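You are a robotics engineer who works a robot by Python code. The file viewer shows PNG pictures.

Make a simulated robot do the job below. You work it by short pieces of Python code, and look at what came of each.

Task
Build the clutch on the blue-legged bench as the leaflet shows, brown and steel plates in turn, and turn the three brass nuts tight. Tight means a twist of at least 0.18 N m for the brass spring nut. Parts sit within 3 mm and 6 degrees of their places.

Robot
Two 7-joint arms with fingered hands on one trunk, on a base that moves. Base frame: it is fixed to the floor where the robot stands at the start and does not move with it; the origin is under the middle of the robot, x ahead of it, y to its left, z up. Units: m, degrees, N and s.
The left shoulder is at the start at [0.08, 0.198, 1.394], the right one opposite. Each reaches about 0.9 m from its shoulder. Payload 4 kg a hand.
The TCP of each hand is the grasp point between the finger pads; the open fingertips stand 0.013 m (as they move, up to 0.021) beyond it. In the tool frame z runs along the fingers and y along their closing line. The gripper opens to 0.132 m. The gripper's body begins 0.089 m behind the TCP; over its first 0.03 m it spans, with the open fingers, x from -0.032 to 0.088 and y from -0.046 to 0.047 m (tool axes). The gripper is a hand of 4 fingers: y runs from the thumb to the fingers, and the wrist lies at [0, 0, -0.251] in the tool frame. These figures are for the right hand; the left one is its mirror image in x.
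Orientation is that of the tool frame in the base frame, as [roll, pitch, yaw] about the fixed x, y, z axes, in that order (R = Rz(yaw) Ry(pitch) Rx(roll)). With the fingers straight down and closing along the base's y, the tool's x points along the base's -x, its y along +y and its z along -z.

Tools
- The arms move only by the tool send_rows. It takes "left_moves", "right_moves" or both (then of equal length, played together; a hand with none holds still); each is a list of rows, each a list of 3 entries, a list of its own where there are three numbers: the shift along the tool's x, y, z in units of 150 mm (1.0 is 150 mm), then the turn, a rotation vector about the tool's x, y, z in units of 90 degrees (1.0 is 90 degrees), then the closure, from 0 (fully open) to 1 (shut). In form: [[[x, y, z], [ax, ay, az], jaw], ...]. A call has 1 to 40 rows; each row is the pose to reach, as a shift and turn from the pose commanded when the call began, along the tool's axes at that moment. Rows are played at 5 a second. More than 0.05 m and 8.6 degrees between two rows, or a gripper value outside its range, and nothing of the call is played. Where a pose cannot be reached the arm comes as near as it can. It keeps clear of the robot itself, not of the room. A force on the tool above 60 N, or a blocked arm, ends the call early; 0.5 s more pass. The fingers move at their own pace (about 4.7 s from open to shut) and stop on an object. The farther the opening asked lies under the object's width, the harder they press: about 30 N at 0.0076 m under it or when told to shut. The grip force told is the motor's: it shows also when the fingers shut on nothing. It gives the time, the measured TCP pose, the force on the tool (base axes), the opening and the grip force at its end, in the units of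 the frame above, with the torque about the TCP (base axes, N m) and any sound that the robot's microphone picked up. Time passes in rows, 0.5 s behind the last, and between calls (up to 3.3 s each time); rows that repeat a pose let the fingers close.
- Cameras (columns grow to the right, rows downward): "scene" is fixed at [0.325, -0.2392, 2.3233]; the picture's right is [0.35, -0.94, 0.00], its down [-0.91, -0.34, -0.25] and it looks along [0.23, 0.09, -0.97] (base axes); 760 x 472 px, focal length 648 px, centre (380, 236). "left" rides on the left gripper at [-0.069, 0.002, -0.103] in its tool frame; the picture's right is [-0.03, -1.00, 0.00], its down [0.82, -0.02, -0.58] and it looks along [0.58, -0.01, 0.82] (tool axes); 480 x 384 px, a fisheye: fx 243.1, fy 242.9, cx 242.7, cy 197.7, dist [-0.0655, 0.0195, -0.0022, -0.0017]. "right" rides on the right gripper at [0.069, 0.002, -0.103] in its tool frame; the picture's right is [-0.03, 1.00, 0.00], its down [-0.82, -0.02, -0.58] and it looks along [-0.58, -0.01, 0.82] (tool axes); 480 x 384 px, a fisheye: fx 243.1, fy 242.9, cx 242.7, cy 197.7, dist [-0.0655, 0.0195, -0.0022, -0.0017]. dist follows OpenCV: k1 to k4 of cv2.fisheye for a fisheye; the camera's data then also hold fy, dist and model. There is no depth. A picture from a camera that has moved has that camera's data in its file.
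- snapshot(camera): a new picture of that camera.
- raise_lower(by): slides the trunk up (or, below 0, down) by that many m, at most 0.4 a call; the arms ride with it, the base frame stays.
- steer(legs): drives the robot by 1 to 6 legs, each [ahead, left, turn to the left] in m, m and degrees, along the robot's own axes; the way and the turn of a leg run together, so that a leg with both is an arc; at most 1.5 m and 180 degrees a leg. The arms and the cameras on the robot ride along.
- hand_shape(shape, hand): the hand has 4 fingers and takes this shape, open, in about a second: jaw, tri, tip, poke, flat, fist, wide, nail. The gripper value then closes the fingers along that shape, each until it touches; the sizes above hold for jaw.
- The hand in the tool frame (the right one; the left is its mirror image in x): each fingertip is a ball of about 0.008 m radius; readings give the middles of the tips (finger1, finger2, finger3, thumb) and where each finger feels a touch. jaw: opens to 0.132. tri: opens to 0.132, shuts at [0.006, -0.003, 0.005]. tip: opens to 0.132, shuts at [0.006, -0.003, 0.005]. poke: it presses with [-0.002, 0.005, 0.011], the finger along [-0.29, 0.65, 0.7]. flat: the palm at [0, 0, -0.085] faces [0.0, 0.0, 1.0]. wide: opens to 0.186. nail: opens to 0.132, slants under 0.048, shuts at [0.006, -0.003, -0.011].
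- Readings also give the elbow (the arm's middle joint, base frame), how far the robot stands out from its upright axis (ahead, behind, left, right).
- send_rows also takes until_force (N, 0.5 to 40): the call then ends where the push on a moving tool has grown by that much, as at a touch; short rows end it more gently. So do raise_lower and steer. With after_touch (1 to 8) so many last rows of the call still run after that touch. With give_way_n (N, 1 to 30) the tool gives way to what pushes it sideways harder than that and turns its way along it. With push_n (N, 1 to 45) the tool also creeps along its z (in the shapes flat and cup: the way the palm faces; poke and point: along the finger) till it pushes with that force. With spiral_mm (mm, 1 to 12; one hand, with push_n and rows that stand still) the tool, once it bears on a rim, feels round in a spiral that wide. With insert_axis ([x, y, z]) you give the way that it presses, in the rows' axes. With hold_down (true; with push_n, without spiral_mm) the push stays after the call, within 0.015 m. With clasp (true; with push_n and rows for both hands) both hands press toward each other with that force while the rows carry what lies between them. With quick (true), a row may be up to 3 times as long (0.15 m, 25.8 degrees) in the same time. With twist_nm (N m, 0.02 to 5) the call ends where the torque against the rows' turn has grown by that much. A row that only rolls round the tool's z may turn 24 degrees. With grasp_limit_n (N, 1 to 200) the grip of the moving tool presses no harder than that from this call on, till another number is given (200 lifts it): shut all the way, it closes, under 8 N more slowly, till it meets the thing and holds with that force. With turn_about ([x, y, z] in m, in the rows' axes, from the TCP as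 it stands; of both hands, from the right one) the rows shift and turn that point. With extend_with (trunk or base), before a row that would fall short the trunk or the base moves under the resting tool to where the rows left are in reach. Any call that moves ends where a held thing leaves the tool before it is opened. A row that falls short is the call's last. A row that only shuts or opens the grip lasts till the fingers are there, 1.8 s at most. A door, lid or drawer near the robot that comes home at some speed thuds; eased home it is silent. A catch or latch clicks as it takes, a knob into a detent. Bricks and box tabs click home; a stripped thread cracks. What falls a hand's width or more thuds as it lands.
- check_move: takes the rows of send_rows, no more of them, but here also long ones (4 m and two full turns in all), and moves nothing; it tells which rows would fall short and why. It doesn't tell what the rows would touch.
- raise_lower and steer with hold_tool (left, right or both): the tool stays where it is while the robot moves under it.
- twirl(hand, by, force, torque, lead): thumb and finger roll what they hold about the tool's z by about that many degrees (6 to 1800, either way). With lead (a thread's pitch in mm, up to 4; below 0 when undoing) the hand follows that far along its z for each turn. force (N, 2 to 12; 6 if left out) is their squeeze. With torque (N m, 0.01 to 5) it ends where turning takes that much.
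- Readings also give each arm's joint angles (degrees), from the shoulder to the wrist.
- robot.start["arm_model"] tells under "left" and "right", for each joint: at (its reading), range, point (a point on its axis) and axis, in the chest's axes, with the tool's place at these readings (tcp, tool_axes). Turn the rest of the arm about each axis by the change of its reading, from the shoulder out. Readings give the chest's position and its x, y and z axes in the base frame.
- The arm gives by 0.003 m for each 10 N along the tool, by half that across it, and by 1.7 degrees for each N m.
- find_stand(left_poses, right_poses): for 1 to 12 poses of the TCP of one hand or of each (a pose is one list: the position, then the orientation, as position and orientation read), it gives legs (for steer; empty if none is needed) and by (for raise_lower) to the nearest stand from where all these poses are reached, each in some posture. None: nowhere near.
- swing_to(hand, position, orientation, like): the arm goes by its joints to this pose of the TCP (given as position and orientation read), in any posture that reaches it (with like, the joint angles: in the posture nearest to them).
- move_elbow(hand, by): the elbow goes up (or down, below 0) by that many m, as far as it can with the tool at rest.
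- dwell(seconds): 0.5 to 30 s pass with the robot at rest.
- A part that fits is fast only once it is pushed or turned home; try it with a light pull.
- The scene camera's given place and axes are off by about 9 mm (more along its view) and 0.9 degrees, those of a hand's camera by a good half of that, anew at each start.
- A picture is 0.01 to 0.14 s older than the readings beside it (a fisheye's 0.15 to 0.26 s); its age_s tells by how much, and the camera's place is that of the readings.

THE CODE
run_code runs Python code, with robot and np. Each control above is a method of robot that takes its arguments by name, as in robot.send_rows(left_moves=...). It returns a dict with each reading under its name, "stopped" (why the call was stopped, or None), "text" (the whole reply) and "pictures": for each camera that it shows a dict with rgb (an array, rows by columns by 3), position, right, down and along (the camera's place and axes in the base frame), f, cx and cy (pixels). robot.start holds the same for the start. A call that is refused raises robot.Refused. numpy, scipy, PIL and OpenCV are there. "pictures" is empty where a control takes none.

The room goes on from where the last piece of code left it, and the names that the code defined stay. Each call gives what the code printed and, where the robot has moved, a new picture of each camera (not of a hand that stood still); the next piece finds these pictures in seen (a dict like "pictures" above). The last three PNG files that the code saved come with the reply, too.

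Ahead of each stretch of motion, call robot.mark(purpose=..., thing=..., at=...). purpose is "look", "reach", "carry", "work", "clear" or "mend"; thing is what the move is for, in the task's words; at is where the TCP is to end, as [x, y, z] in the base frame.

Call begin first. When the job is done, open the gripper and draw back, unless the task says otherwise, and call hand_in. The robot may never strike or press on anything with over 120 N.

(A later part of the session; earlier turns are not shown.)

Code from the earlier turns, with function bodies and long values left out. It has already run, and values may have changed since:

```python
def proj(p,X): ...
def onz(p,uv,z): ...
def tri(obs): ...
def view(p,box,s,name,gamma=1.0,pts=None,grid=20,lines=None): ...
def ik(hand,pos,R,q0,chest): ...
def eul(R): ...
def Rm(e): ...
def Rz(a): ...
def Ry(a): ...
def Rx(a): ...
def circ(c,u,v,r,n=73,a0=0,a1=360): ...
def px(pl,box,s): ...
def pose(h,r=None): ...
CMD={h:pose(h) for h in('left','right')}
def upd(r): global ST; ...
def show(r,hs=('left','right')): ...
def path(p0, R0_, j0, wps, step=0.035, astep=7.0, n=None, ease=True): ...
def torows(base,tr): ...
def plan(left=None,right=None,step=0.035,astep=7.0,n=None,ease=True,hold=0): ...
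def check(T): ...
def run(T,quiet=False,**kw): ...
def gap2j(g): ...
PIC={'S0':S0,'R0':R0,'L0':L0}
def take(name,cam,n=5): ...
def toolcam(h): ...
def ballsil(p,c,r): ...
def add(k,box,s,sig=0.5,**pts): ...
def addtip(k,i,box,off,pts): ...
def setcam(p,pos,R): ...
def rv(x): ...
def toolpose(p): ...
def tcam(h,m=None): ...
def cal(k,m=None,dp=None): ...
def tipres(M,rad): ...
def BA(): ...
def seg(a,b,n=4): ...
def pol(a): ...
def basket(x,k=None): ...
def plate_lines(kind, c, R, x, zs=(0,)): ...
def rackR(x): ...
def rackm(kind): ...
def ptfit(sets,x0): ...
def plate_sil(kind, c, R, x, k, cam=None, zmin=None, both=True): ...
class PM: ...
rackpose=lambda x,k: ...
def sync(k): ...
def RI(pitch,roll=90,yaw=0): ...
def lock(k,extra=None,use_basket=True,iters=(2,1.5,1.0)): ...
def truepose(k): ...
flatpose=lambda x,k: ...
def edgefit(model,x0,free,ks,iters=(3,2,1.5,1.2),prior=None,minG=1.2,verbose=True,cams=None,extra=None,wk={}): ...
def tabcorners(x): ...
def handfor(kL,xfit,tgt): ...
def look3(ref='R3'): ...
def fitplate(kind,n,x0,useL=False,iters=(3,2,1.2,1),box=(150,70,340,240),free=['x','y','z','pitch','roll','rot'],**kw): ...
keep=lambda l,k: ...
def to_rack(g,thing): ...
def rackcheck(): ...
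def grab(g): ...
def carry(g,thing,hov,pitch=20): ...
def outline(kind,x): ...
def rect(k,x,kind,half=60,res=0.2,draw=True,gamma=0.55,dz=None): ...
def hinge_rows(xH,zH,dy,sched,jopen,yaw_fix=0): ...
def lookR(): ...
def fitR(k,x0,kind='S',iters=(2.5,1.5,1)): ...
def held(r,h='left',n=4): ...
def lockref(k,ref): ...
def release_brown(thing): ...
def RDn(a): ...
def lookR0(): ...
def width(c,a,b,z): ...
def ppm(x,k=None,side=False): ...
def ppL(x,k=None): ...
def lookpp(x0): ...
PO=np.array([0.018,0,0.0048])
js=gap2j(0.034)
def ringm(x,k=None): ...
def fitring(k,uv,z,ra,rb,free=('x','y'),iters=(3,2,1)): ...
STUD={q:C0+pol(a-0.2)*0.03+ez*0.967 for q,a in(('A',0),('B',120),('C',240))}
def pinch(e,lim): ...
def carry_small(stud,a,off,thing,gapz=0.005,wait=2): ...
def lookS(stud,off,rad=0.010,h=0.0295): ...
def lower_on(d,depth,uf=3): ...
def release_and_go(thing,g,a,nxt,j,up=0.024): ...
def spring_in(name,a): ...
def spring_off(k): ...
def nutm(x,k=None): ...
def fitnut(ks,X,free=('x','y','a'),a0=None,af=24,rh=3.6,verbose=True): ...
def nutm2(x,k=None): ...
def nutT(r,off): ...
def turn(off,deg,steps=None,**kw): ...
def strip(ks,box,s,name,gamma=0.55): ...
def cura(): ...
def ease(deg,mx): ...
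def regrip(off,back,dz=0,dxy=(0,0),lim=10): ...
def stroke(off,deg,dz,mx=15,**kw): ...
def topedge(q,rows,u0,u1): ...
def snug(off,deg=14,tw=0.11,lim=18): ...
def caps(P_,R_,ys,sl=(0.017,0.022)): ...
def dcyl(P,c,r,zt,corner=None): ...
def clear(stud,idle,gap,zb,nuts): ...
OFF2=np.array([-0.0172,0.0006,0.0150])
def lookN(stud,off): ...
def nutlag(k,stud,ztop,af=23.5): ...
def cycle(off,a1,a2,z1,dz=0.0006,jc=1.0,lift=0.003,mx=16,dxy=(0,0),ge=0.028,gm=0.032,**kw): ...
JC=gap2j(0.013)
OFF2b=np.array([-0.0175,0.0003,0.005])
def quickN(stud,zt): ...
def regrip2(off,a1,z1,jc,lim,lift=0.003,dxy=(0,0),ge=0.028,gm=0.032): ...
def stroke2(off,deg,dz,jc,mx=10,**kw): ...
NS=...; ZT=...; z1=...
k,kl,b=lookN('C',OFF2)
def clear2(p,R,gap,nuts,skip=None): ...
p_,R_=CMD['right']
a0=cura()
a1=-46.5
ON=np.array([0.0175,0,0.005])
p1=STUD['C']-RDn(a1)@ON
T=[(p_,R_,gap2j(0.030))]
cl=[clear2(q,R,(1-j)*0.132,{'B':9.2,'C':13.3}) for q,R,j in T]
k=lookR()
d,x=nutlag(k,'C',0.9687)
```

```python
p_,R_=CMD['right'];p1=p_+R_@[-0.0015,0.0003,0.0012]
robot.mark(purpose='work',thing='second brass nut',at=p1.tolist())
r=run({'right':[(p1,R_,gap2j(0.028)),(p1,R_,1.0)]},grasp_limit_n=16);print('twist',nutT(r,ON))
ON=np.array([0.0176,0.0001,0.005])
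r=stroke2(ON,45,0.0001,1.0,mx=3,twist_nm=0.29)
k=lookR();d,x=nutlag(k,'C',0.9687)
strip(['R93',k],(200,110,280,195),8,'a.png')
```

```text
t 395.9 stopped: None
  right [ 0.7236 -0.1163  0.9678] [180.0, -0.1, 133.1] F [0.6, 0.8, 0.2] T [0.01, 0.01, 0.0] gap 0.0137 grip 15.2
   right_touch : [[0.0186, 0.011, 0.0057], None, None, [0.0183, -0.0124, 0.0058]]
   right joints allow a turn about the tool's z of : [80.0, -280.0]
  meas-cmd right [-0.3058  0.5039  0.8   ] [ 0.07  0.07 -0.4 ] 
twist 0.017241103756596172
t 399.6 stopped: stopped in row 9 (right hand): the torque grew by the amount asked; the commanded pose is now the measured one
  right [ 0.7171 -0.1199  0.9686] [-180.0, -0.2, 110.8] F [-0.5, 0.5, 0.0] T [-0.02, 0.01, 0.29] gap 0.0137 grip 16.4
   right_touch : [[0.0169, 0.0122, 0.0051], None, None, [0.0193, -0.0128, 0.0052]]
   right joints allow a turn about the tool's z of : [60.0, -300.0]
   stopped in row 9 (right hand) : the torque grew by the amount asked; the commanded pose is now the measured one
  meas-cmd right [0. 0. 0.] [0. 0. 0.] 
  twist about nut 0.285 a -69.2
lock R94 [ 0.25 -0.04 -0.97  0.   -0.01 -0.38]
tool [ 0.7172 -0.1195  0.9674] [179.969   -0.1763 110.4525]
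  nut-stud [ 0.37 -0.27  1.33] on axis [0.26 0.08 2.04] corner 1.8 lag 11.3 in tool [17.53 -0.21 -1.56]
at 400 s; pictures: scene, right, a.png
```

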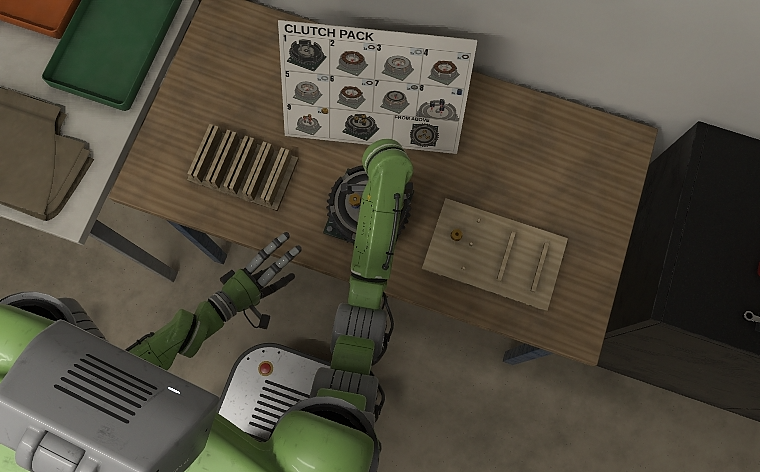

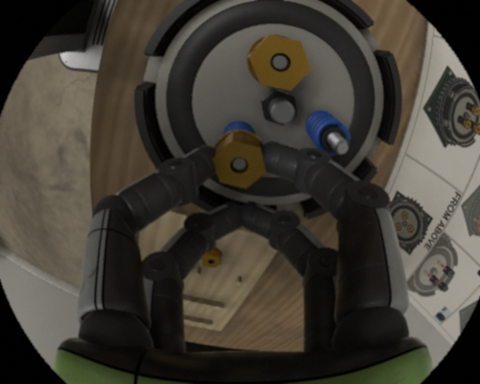

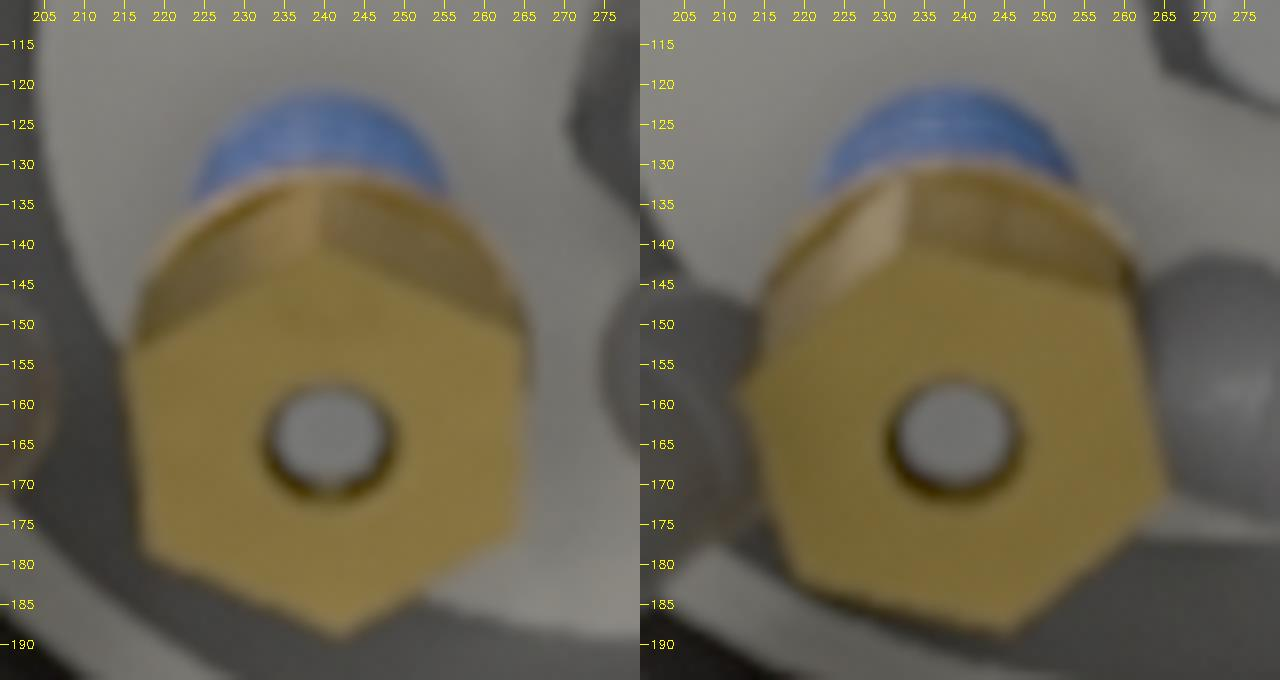

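```python
sync(k);aN=56.7;Xn=np.array([0.7351,-0.2887,0.8725])
g=np.array([Xn[0],Xn[1],0.8697])-RDn(aN)@PO
r=release_and_go('second brass nut',g,aN,'third brass nut',js)
k=lookR0()
x=fitnut([k],Xn,a0=56.7,af=23.5,rh=4.1)
P_,R_=truepose(k);Xn=np.array([x['x'],x['y'],x['z']])/1000
print('nut top in tool',R_.T@(Xn-P_)*1000)
view(PIC[k],(170,70,310,210),6,'a.png',0.6,lines=[proj(cal(k),l) for l in nutm(x)],grid=10)
take('L95','left',10);view(PIC['L95'],(200,55,270,135),12,'b.png',0.6,grid=10)
```

```text
t 405.7 stopped: None
  right [ 0.7459 -0.2741  0.8986] [180.0, 0.0, -123.2] F [1.1, -0.9, 0.0] T [-0.01, 0.0, -0.02] gap 0.0351 grip 0.1
   right joints allow a turn about the tool's z of : [190.0, -160.0]
  meas-cmd right [ 0.9176 -0.4445  0.1   ] [ 0.  -0.   0.1] 
R95 tool [ 0.7455 -0.2737  0.8984] [-179.9367    0.0412 -123.1753]
{'x': 733.99, 'y': -290.1, 'z': 872.5, 'a': 51.34, 'af': 23.5, 'rh': 4.1} 11.4
nut top in tool [20.055   0.6567 25.9108]
at 406 s; pictures: scene, right, a.png, b.png
```

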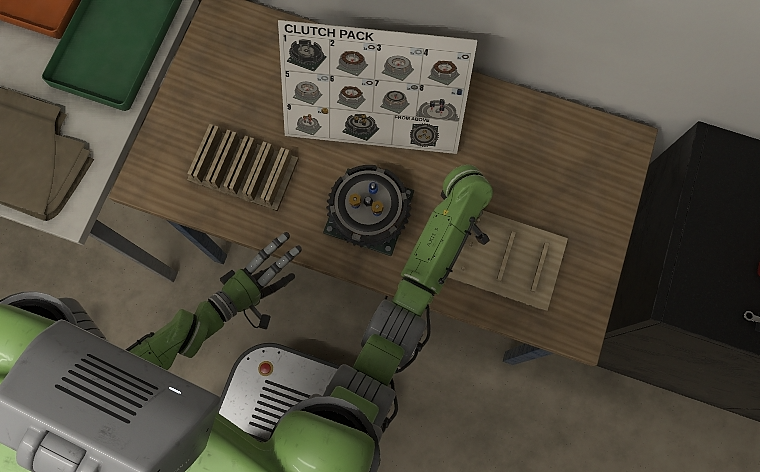

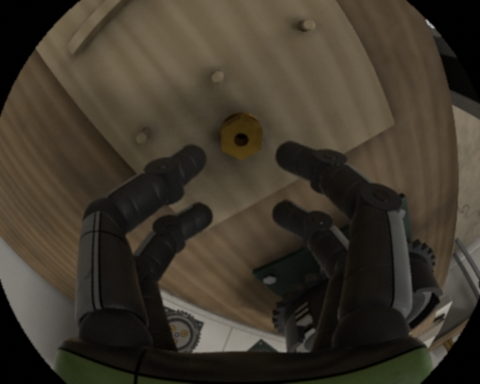

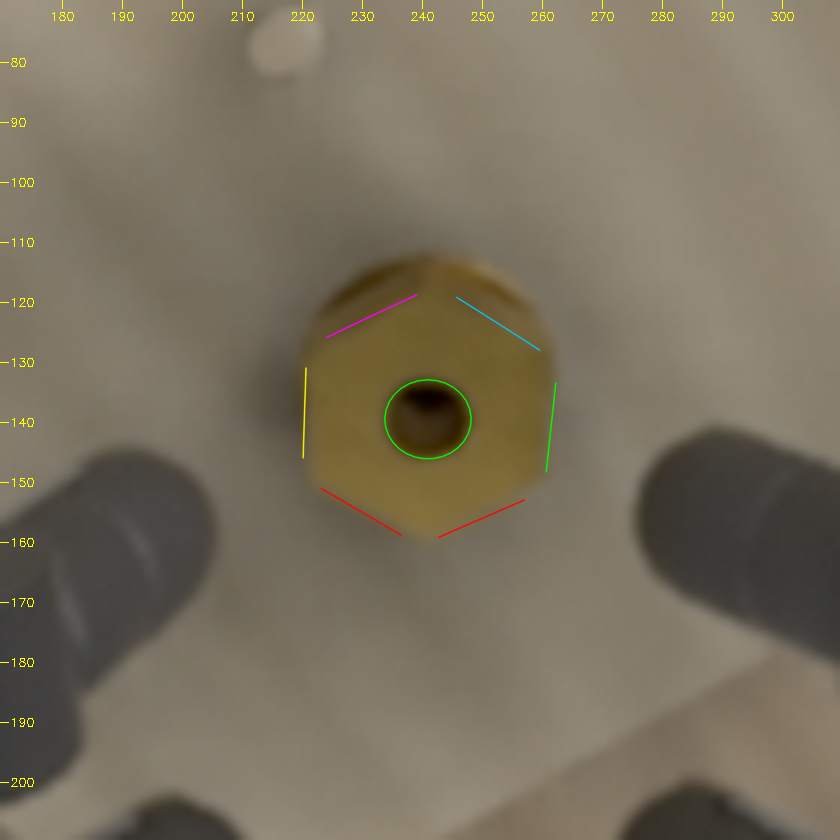

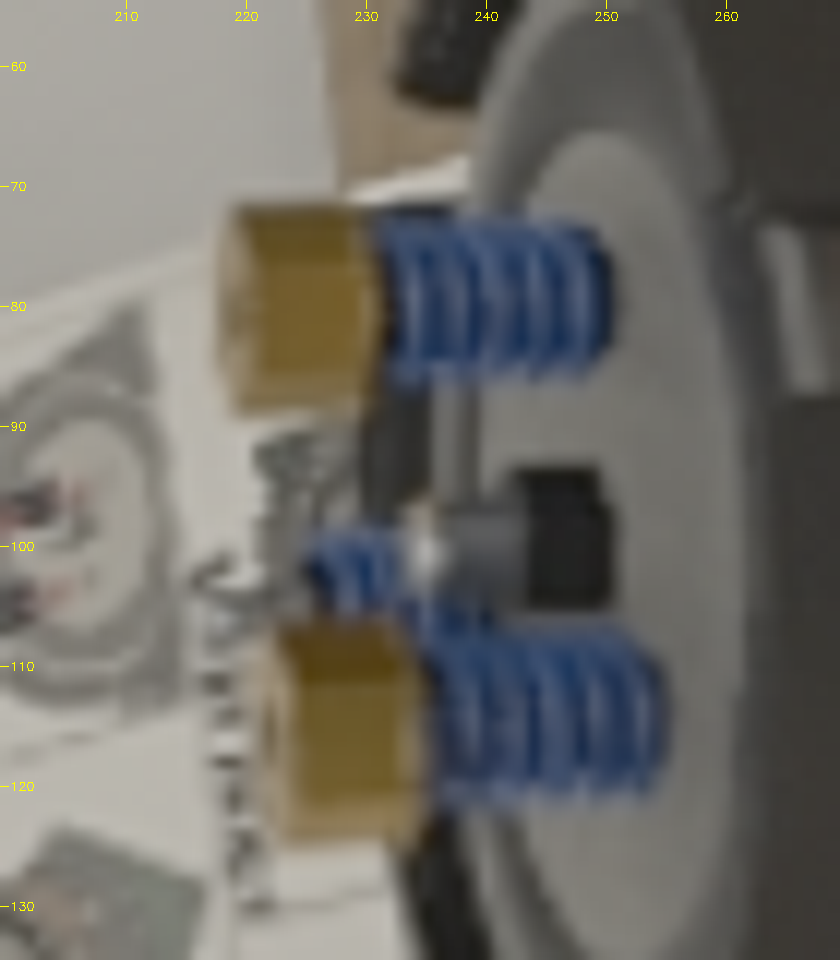

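```python
p_,R_=CMD['right'];g1=p_+R_@[0.0018,0.0005,0.0238]
r=run({'right':[(g1+[0,0,z],R_,js) for z in(0.018,0.011,0.005,0.0015,0)]},until_force=4)
k=lookR0()
x=fitnut([k],Xn,a0=56.7,af=23.5,rh=4.1)
P_,R_=truepose(k);Xn=np.array([x['x'],x['y'],x['z']])/1000
e=R_.T@(Xn-P_);print('nut top in tool',e*1000)
x2=edgefit(nutm,x,['x','y','z','a'],[k],iters=(1.5,1));print(R_.T@(np.array([x2['x'],x2['y'],x2['z']])-P_*1000))
view(PIC[k],(170,90,310,230),6,'a.png',0.6,lines=[proj(cal(k),l) for l in nutm(x)],grid=10)
```

```text
t 407.2 stopped: None
  right [ 0.7435 -0.2753  0.8747] [-179.9, 0.0, -123.2] F [-0.2, -0.3, 0.3] T [-0.01, 0.02, 0.06] gap 0.0351 grip 0.0
   right joints allow a turn about the tool's z of : [180.0, -160.0]
  meas-cmd right [-0.0763 -0.4146  0.    ] [-0.05 -0.08  0.1 ] 
R96 tool [ 0.7427 -0.2753  0.8753] [-179.9078    0.0405 -123.1969]
{'x': 733.38, 'y': -289.43, 'z': 872.5, 'a': 56.36, 'af': 23.5, 'rh': 4.1} 15.5
nut top in tool [16.8767  0.0622  2.8141]
{'x': 733.75, 'y': -288.92, 'z': 871.33, 'a': 56.32} med 0.13 n 90 / 90
[16.25    0.035   3.9822]
at 407 s; pictures: scene, right, a.png
```

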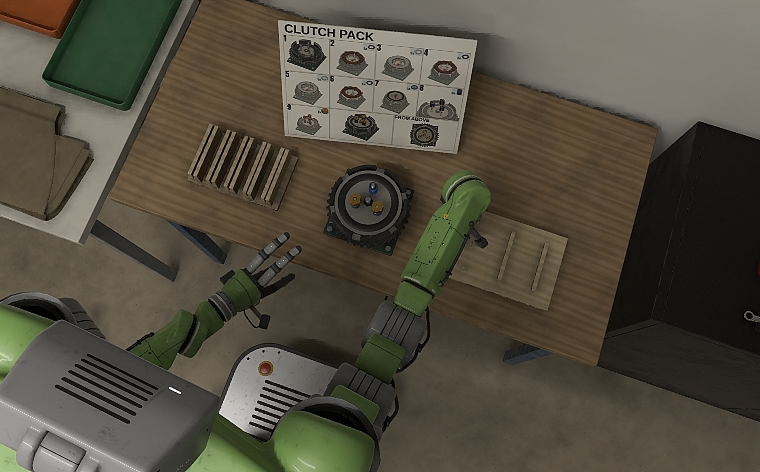

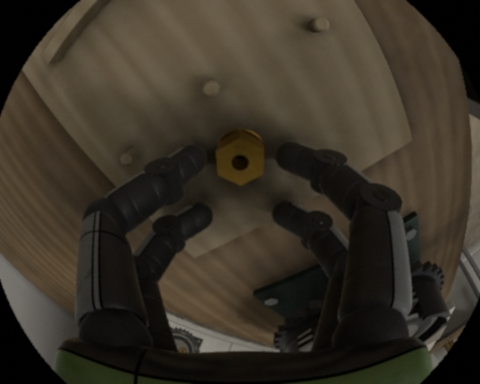

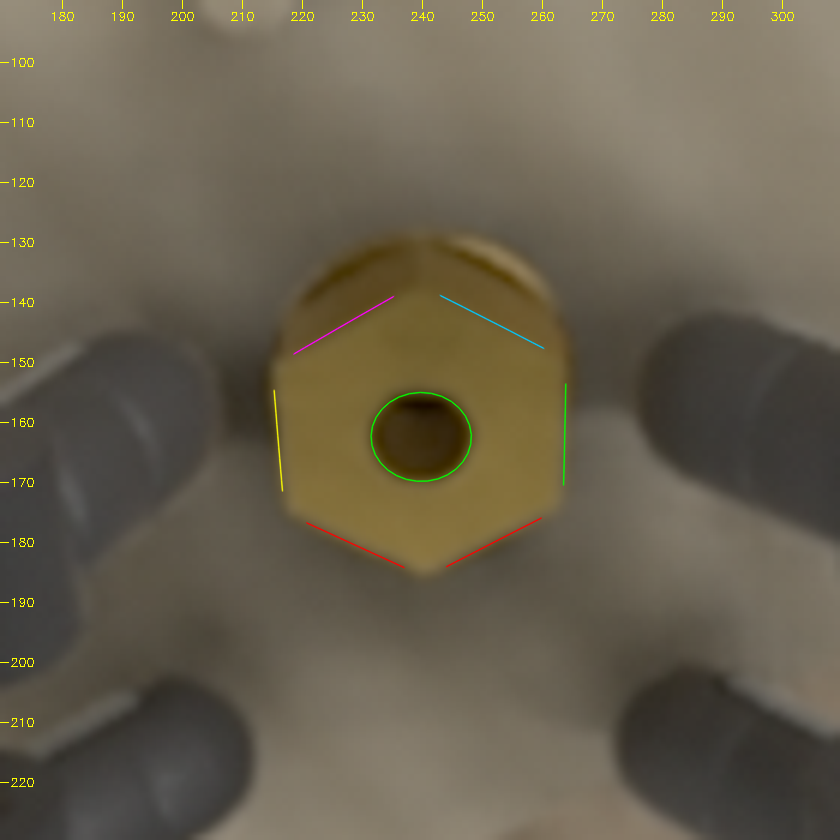

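```python
p_,R_=CMD['right'];p1=p_+R_@[-0.0013,0.0,0.0008]
r=run({'right':[(p1,R_,gap2j(0.029)),(p1,R_,1.0),(p1,R_,1.0)]},grasp_limit_n=10)
k=lookR0();P_,R_=truepose(k)
x=fitnut([k],Xn,a0=56.7,af=23.5,rh=4.1)
x2=edgefit(nutm,x,['x','y','z','a'],[k],iters=(1.5,1))
for q in(x,x2): print(R_.T@(np.array([q['x'],q['y'],q['z']])-P_*1000))
strip(['R62',k],(200,110,280,195),8,'a.png')
ang=np.array([-95,-90,-87,-84,-80,-75,-60,0,60,75,80,84,87,90,95]);print('            ',ang)
for gap in(0.032,0.028,0.026):
    for zb in(0.971,0.9685,0.9665,0.964):
        print(gap,zb,np.round([clear('A',t,gap,zb,{'B':9.2,'C':1.8}) for t in ang],1))
```

```text
t 409.7 stopped: None
  right [ 0.7451 -0.2741  0.8745] [-179.9, 0.0, -123.2] F [-0.2, 0.6, 0.8] T [0.02, 0.02, -0.01] gap 0.0122 grip 10.3
   left_mean force : [0.31, 0.3, -0.32]
   right_mean force : [-0.56, 0.65, 1.7]
   right_touch : [[0.0179, 0.0126, 0.0061], None, None, [0.018, -0.0104, 0.0055]]
   right joints allow a turn about the tool's z of : [180.0, -160.0]
  meas-cmd right [ 0.81   -0.3011  0.6   ] [-0.05 -0.08  0.1 ] 
R97 tool [ 0.7447 -0.2731  0.8752] [-179.844    -0.0093 -123.2083]
{'x': 732.05, 'y': -290.15, 'z': 872.5, 'a': 53.62, 'af': 23.5, 'rh': 4.1} 5.0
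{'x': 732.17, 'y': -289.92, 'z': 871.67, 'a': 54.34} med 0.19 n 29 / 90
[21.177   1.261   2.7473]
[20.9191  1.2877  3.5723]
             [-95 -90 -87 -84 -80 -75 -60   0  60  75  80  84  87  90  95]
0.032 0.971 [-0.9  2.   3.8  5.6  6.7  5.8  4.8 23.3  4.6  5.3  6.7  5.5  3.5  1.6 -1.5]
0.032 0.9685 [-2.5  0.3  2.2  4.   5.2  4.   3.  23.3  2.8  3.7  5.3  4.   2.   0.  -3.1]
0.032 0.9665 [-3.9 -1.   0.8  2.8  4.   2.7  1.6 23.2  1.5  2.5  4.3  2.9  0.8 -1.2 -4.4]
0.032 0.964 [-5.7 -2.6 -0.8  1.2  2.6  1.  -0.1 23.2 -0.3  1.   3.1  1.4 -0.7 -2.7 -5.9]
0.028 0.971 [ 0.4  3.3  5.1  6.9  8.   7.1  6.2 23.5  6.   6.6  7.8  6.6  4.7  2.8 -0.2]
0.028 0.9685 [-1.3  1.6  3.4  5.3  6.4  5.4  4.4 23.3  4.3  5.   6.4  5.1  3.2  1.3 -1.8]
0.028 0.9665 [-2.6  0.3  2.2  4.   5.2  4.1  3.  23.2  2.8  3.7  5.3  4.   2.   0.1 -3. ]
0.028 0.964 [-4.2 -1.3  0.6  2.4  3.7  2.4  1.2 23.2  1.1  2.2  4.1  2.5  0.5 -1.4 -4.6]
0.026 0.971 [ 1.2  4.   5.7  7.5  8.6  7.8  6.9 23.6  6.7  7.2  8.4  7.2  5.3  3.4  0.4]
0.026 0.9685 [-0.5  2.3  4.1  6.   7.   6.1  5.1 23.4  4.9  5.6  7.   5.7  3.8  1.9 -1.2]
0.026 0.9665 [-1.9  1.   2.8  4.7  5.8  4.7  3.7 23.3  3.6  4.3  5.8  4.6  2.6  0.7 -2.4]
0.026 0.964 [-3.6 -0.7  1.2  3.1  4.3  3.   2.  23.2  1.8  2.8  4.5  3.1  1.1 -0.9 -4. ]
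at 410 s; pictures: scene, right, a.png
```

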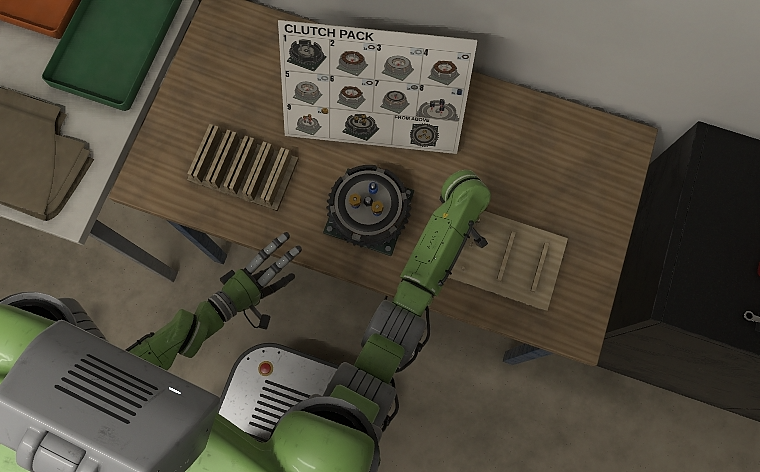

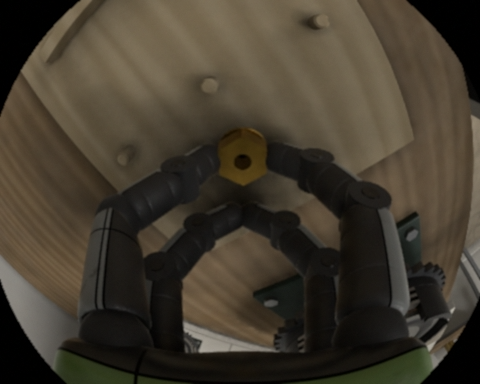

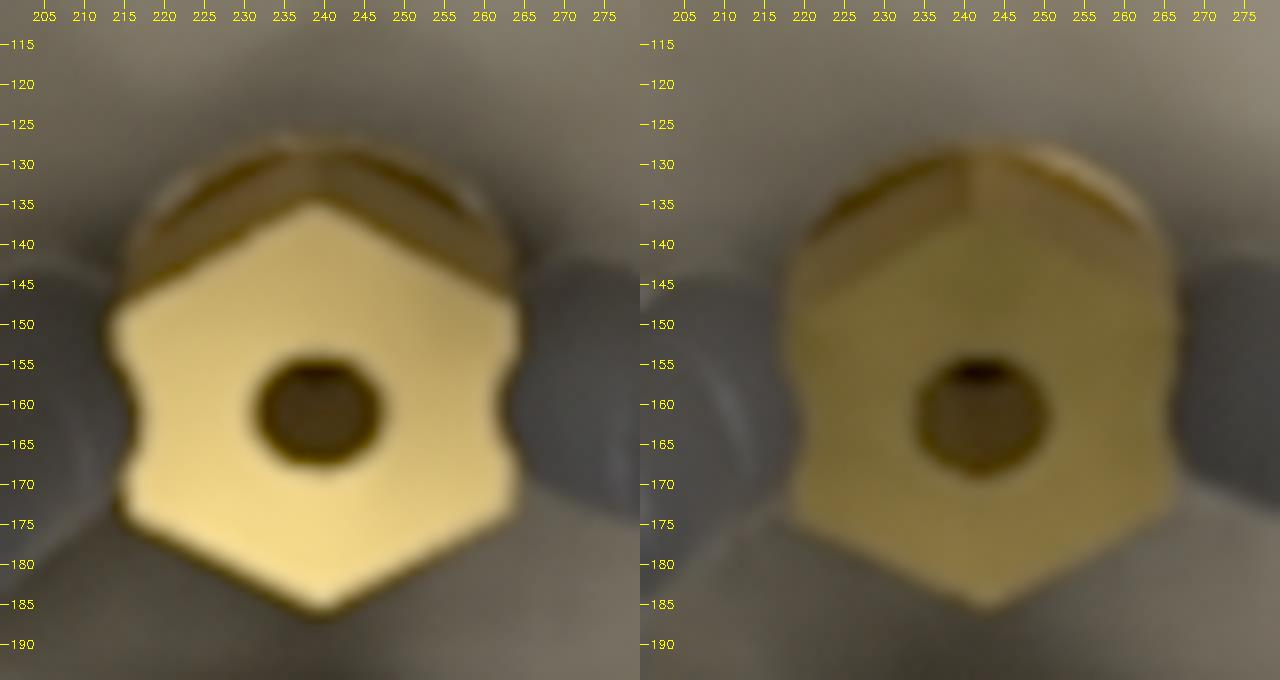

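```python
OFF3=np.array([0.0173,0.0013,0.0150])
r=carry_small('A',90,OFF3,'third brass nut',gapz=0.005,wait=0)
k,kl,b=lookN('A',OFF3);P_,R_=truepose(k)
x=fitnut([k],P_+R_@[0.0173,0.0013,0.003],a0=90,af=23.5,rh=4.1,verbose=False)
x2=edgefit(nutm,x,['x','y','z','a'],[k],iters=(1.5,1));print(R_.T@(np.array([x2['x'],x2['y'],x2['z']])-P_*1000))
```

```text
t 413.0 stopped: None
  right [ 0.7574 -0.059   0.9872] [-179.9, 0.3, -89.9] F [-0.4, 0.2, -0.8] T [-0.01, 0.01, -0.01] gap 0.0116 grip 10.0
   right_touch : [[0.018, 0.0123, 0.0048], None, None, [0.0186, -0.0107, 0.0049]]
   right joints allow a turn about the tool's z of : [210.0, -150.0]
  meas-cmd right [0.4002 1.1047 0.2   ] [ 0.3 -0.1  0.1] 
lock R98 [-0.15 -0.33 -0.14 -0.01  0.03 -0.01]
tool [ 0.7569 -0.059   0.9879] [-179.9064    0.3493  -89.8944]
lock L98 [-0.04  0.34 -0.58 -0.01 -0.01  0.06]
bottom-stud [-0.0003  1.2323  5.7728]
{'x': 756.14, 'y': -76.71, 'z': 985.95, 'a': 89.87} med 0.14 n 81 / 90
[17.7595  0.8352  1.8173]
at 413 s; pictures: scene, right, a.png, b.png
```

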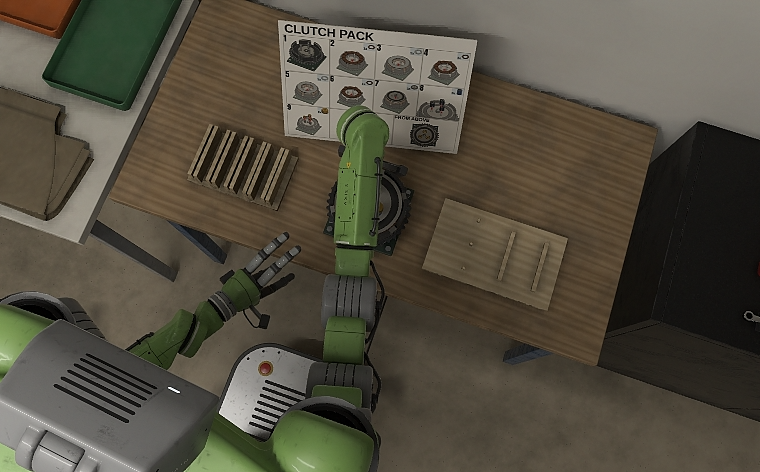

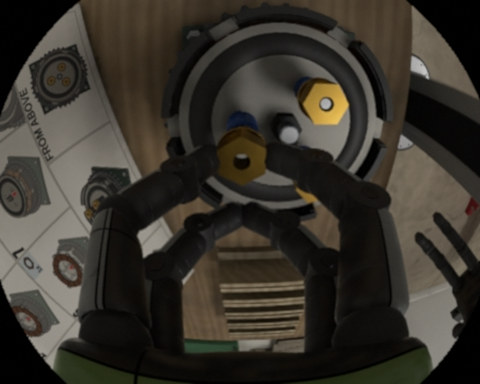

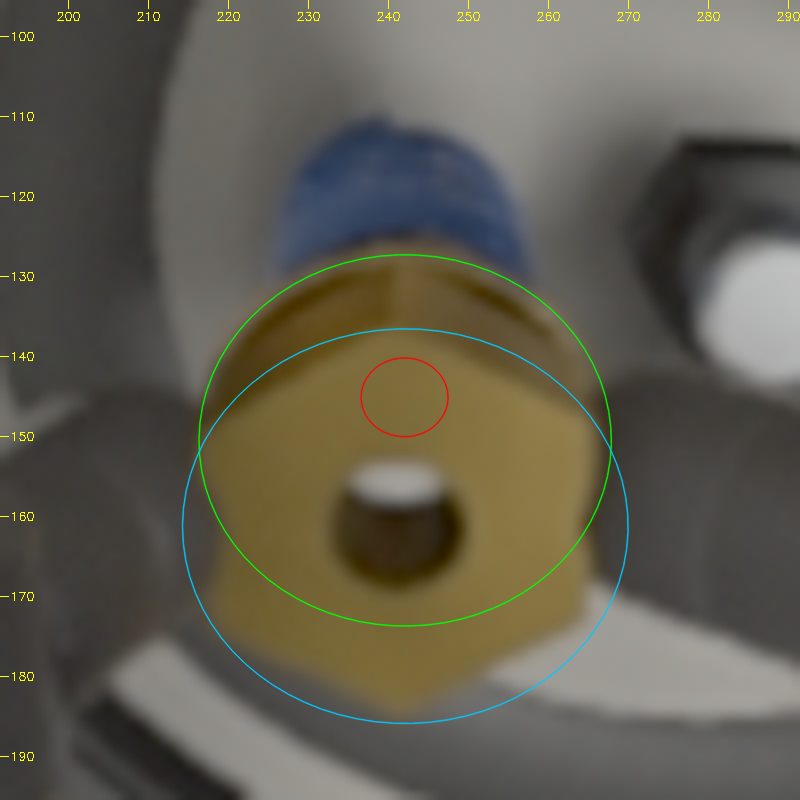

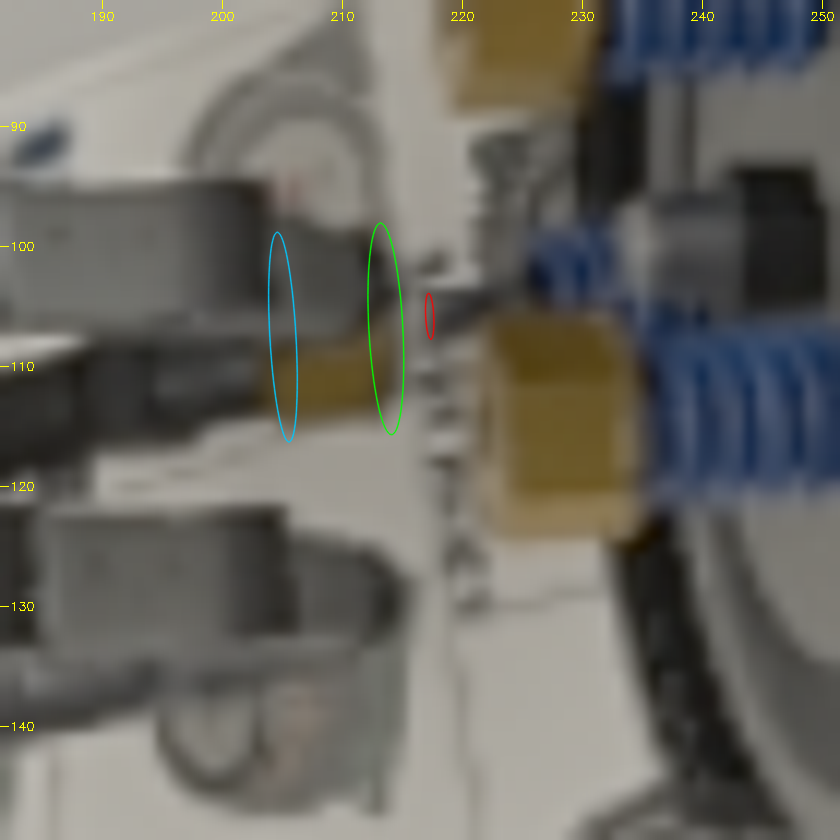

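```python
OFF3=np.array([0.0175,0.0008,0.0150])
p_,R_=CMD['right'];p1=p_+[-0.0004,-0.0008,0]
r=run({'right':[(p1-[0,0,z],R_,1) for z in (0.001,0.003,0.005,0.007,0.009,0.0105,0.0118,0.013)]},until_force=3)
k,kl,b=lookN('A',OFF3);d,x=nutlag(k,'A',0.974)
strip(['R64',k],(200,110,280,195),8,'b.png')
```

```text
t 415.3 stopped: stopped in row 8 (right hand): the force on the tool changed by as much as was asked; the commanded pose now lies on the row's line, as far along as the tool got
  right [ 0.758  -0.0588  0.9765] [-179.9, 0.3, -90.0] F [-1.4, 2.2, -0.3] T [0.0, 0.01, -0.04] gap 0.0117 grip 9.8
   right_touch : [[0.0179, 0.0134, 0.0051], None, None, [0.018, -0.0106, 0.0041]]
   right joints allow a turn about the tool's z of : [210.0, -150.0]
   stopped in row 8 (right hand) : the force on the tool changed by as much as was asked; the commanded pose now lies on the row's line, as far along as the tool got
  meas-cmd right [0. 0. 0.] [0. 0. 0.] 
lock R99 [-0.18 -0.01 -0.93  0.01  0.03  0.08]
tool [ 0.7568 -0.0594  0.9754] [-179.8815    0.3422  -89.8714]
lock L99 [-0.15  0.56 -0.57 -0.01  0.    0.06]
bottom-stud [ 0.3445  0.6362 -6.7295]
  nut-stud [-0.01  1.09  5.6 ] on axis [-0.04  0.    7.73] corner 30.3 lag 0.2 in tool [18.05  1.16  0.54]
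at 415 s; pictures: scene, right, a.png, b.png
```

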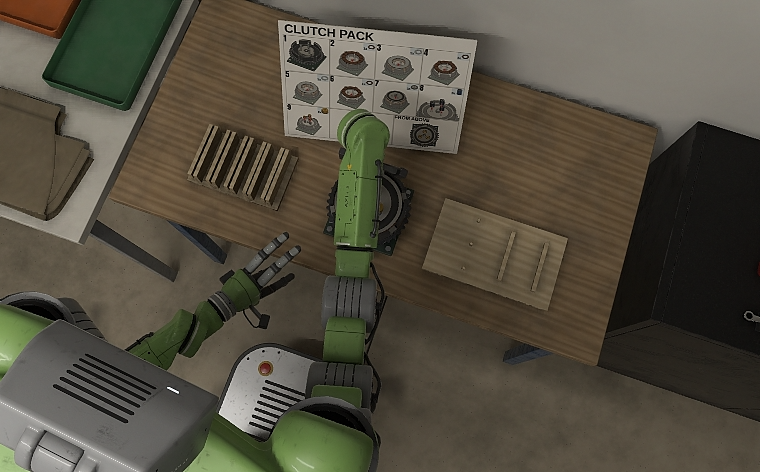

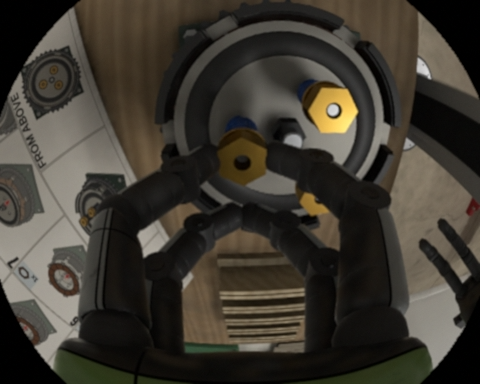

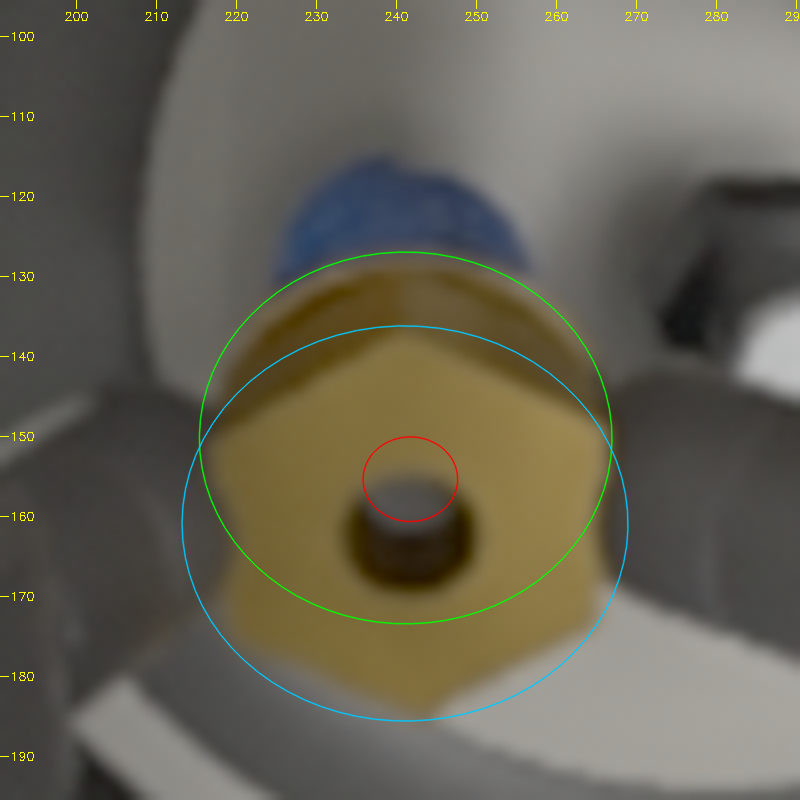

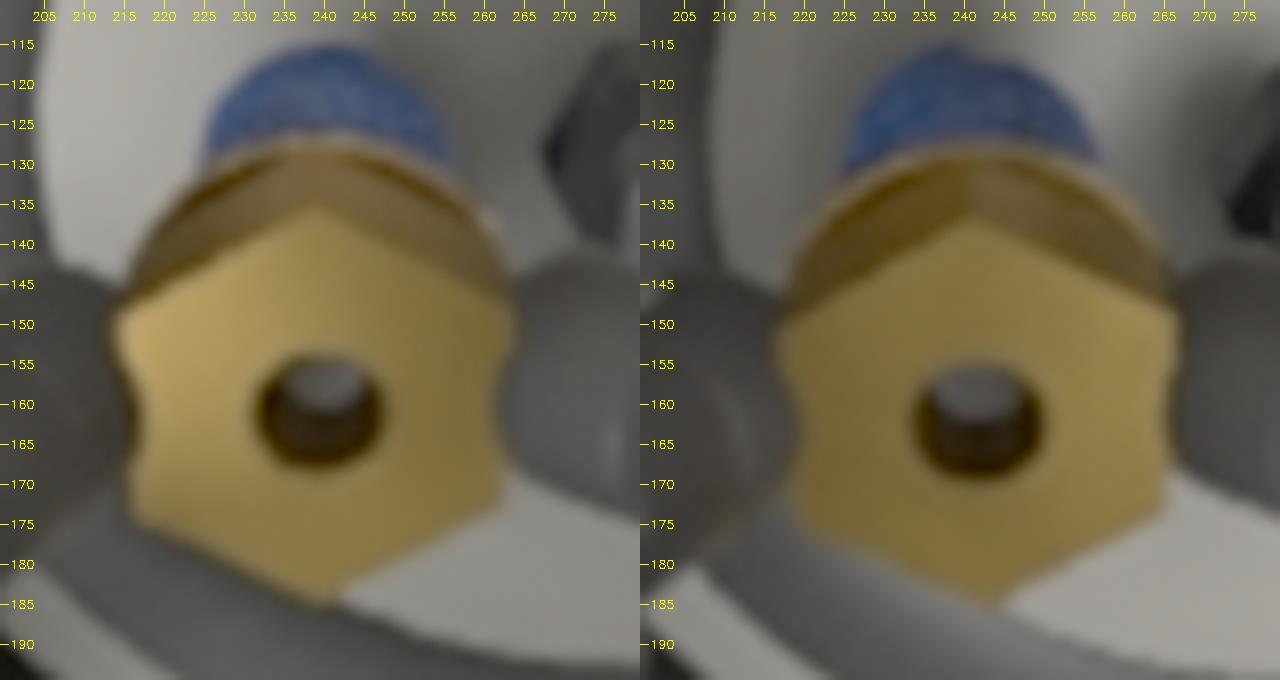

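```python
CMD['right']=(np.array([p1[0],p1[1],0.9752]),RDn(90))
OFF3=np.array([0.0170,0.0009,0.005])
pe=STUD['A']-RDn(-90)@OFF3;pe[2]=0.974
robot.mark(purpose='work',thing='third brass nut',at=pe.tolist())
r=turn(OFF3,180,steps=np.linspace(0,180,22)[1:],push_n=2.5,twist_nm=0.3)
k=lookR();d,x=nutlag(k,'A',0.9733)
c=CMD['right'][0]+CMD['right'][1]@OFF3;print('axis-stud',(c-STUD['A'])*1000)
strip(['R99',k],(200,110,280,195),8,'b.png')
```

```text
t 420.0 stopped: None
  right [ 0.7532 -0.0957  0.976 ] [179.8, -0.2, 89.8] F [1.4, -0.9, 2.0] T [0.02, 0.02, -0.03] gap 0.0117 grip 10.0
   right_touch : [[0.0181, 0.0129, 0.005], None, None, [0.019, -0.0103, 0.0052]]
   right joints allow a turn about the tool's z of : [30.0, -320.0]
  twist about nut -0.005 meas-cmd [-1.5998 -0.7953  0.    ]
lock R100 [ 0.39 -0.22 -0.03 -0.01 -0.01  0.06]
tool [ 0.7539 -0.0949  0.9756] [179.7484  -0.187   89.8567]
  nut-stud [-0.38 -0.23  6.65] on axis [-0.37  0.01  7.13] corner 31.9 lag 2.1 in tool [17.49  1.34  1.58]
axis-stud [ 0.  -0.5  4. ]
at 420 s; pictures: scene, right, b.png
```

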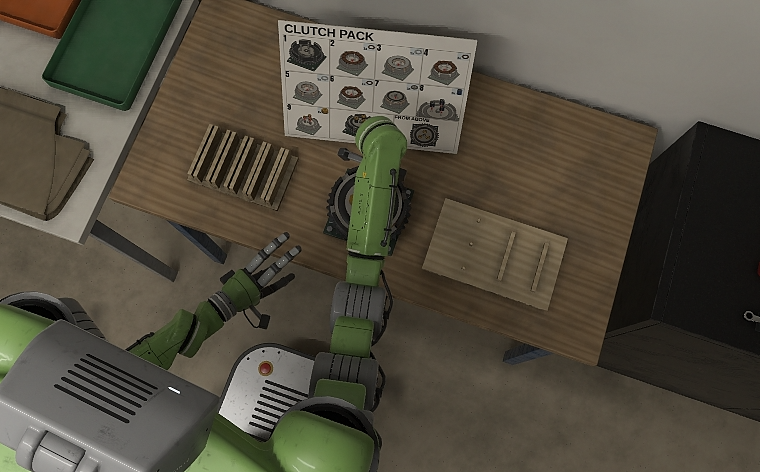

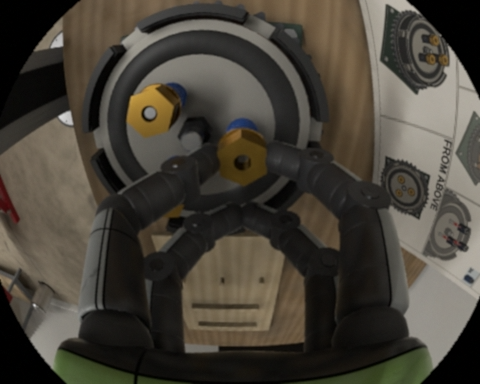

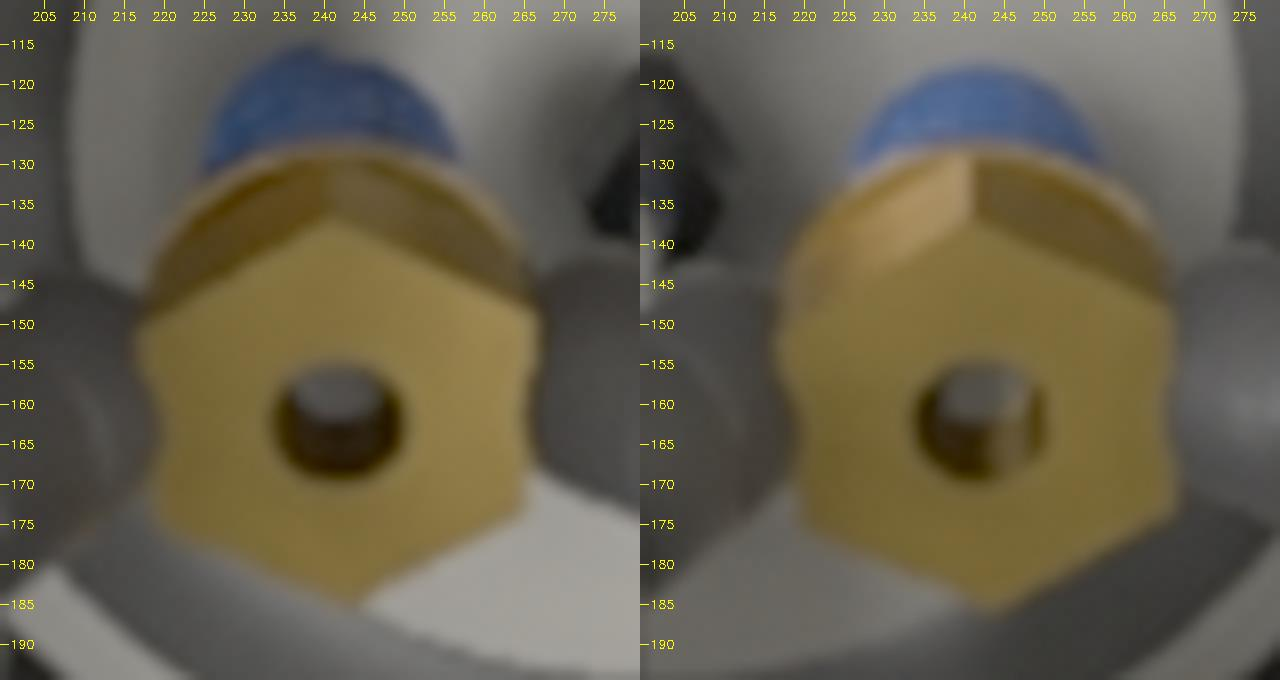

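```python
CMD['right'][0][2]=0.9751
ON=np.array([0.0174,0.0,0.005]);z1=0.9752;ZT=0.9733;NS=1
for i in range(3):
    z1-=0.0004;ZT-=0.00062
    c=CMD['right'][0]+CMD['right'][1]@ON
    r=cycle(ON,89+min(d,4)*0.5,-90,z1,jc=JC,lift=0.004,dxy=(STUD['A']-c)[:2]+[0.0001,-0.0002]);NS+=1
    k,d,x=quickN('A',ZT);print('  tcp z',truepose(k)[0][2])
    if r['stopped'] or nutT(r,ON)>0.14 or abs(d)>11: break
print(NS)
strip(['R100',k],(200,110,280,195),8,'b.png')
view(PIC[k],(100,40,380,280),4,'a.png',0.6)
```

```text
t 426.2 stopped: None
  right [ 0.7559 -0.0963  0.974 ] [179.9, 0.0, 90.0] F [-0.1, 0.8, -0.3] T [0.01, 0.01, 0.05] gap 0.0199 grip 10.0
   right_touch : [[0.0176, 0.0106, 0.0046], None, None, [0.0181, -0.0125, 0.0036]]
   right joints allow a turn about the tool's z of : [30.0, -320.0]
  meas-cmd right [ 0.1002 -1.2953 -0.2   ] [-0.  -0.1 -0. ] 
  twist about nut 0.048 a -90.0
lock R101 [ 0.92 -0.41 -0.61 -0.01 -0.05 -0.01]
  nut-stud [ 0.62 -1.25  5.99] on axis [ 0.66 -0.02  8.38] corner 34.4 lag 4.3 in tool [18.29  0.26 -1.06]
  tcp z 0.9743625941715819
t 432.2 stopped: None
  right [ 0.7562 -0.0959  0.9736] [179.8, 0.0, 89.9] F [1.2, 1.7, 2.1] T [0.09, -0.01, -0.01] gap 0.0206 grip 9.5
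   right_touch : [[0.0184, 0.0105, 0.0042], None, None, [0.0193, -0.0123, 0.0038]]
   right joints allow a turn about the tool's z of : [30.0, -320.0]
  meas-cmd right [ 0.4002 -0.8953 -0.2   ] [-0.  -0.2 -0.1] 
  twist about nut 0.011 a -90.0
lock R102 [-0.29  0.43 -0.21  0.    0.01  0.01]
  nut-stud [-0.68 -0.23  5.79] on axis [-0.67  0.03  6.29] corner 34.8 lag 4.8 in tool [17.13 -0.2   1.08]
  tcp z 0.9743921269847606
t 438.2 stopped: None
  right [ 0.7571 -0.0956  0.9744] [180.0, -0.1, 89.9] F [0.5, 0.8, 2.9] T [0.01, 0.01, -0.03] gap 0.0205 grip 10.2
   right_touch : [[0.0185, 0.011, 0.004], None, None, [0.0199, -0.0125, 0.0042]]
   right joints allow a turn about the tool's z of : [30.0, -320.0]
  meas-cmd right [ 1.3002 -0.5953  1.    ] [ 0.1 -0.  -0.1] 
  twist about nut -0.021 a -90.0
lock R103 [-0.19 -0.19 -0.65 -0.01 -0.04 -0.01]
  nut-stud [0.11 0.06 4.58] on axis [ 0.11 -0.01  4.45] corner 35.8 lag 5.9 in tool [17.17 -0.2   1.95]
  tcp z 0.9734227793353132
4
at 438 s; pictures: scene, right, b.png, a.png
```

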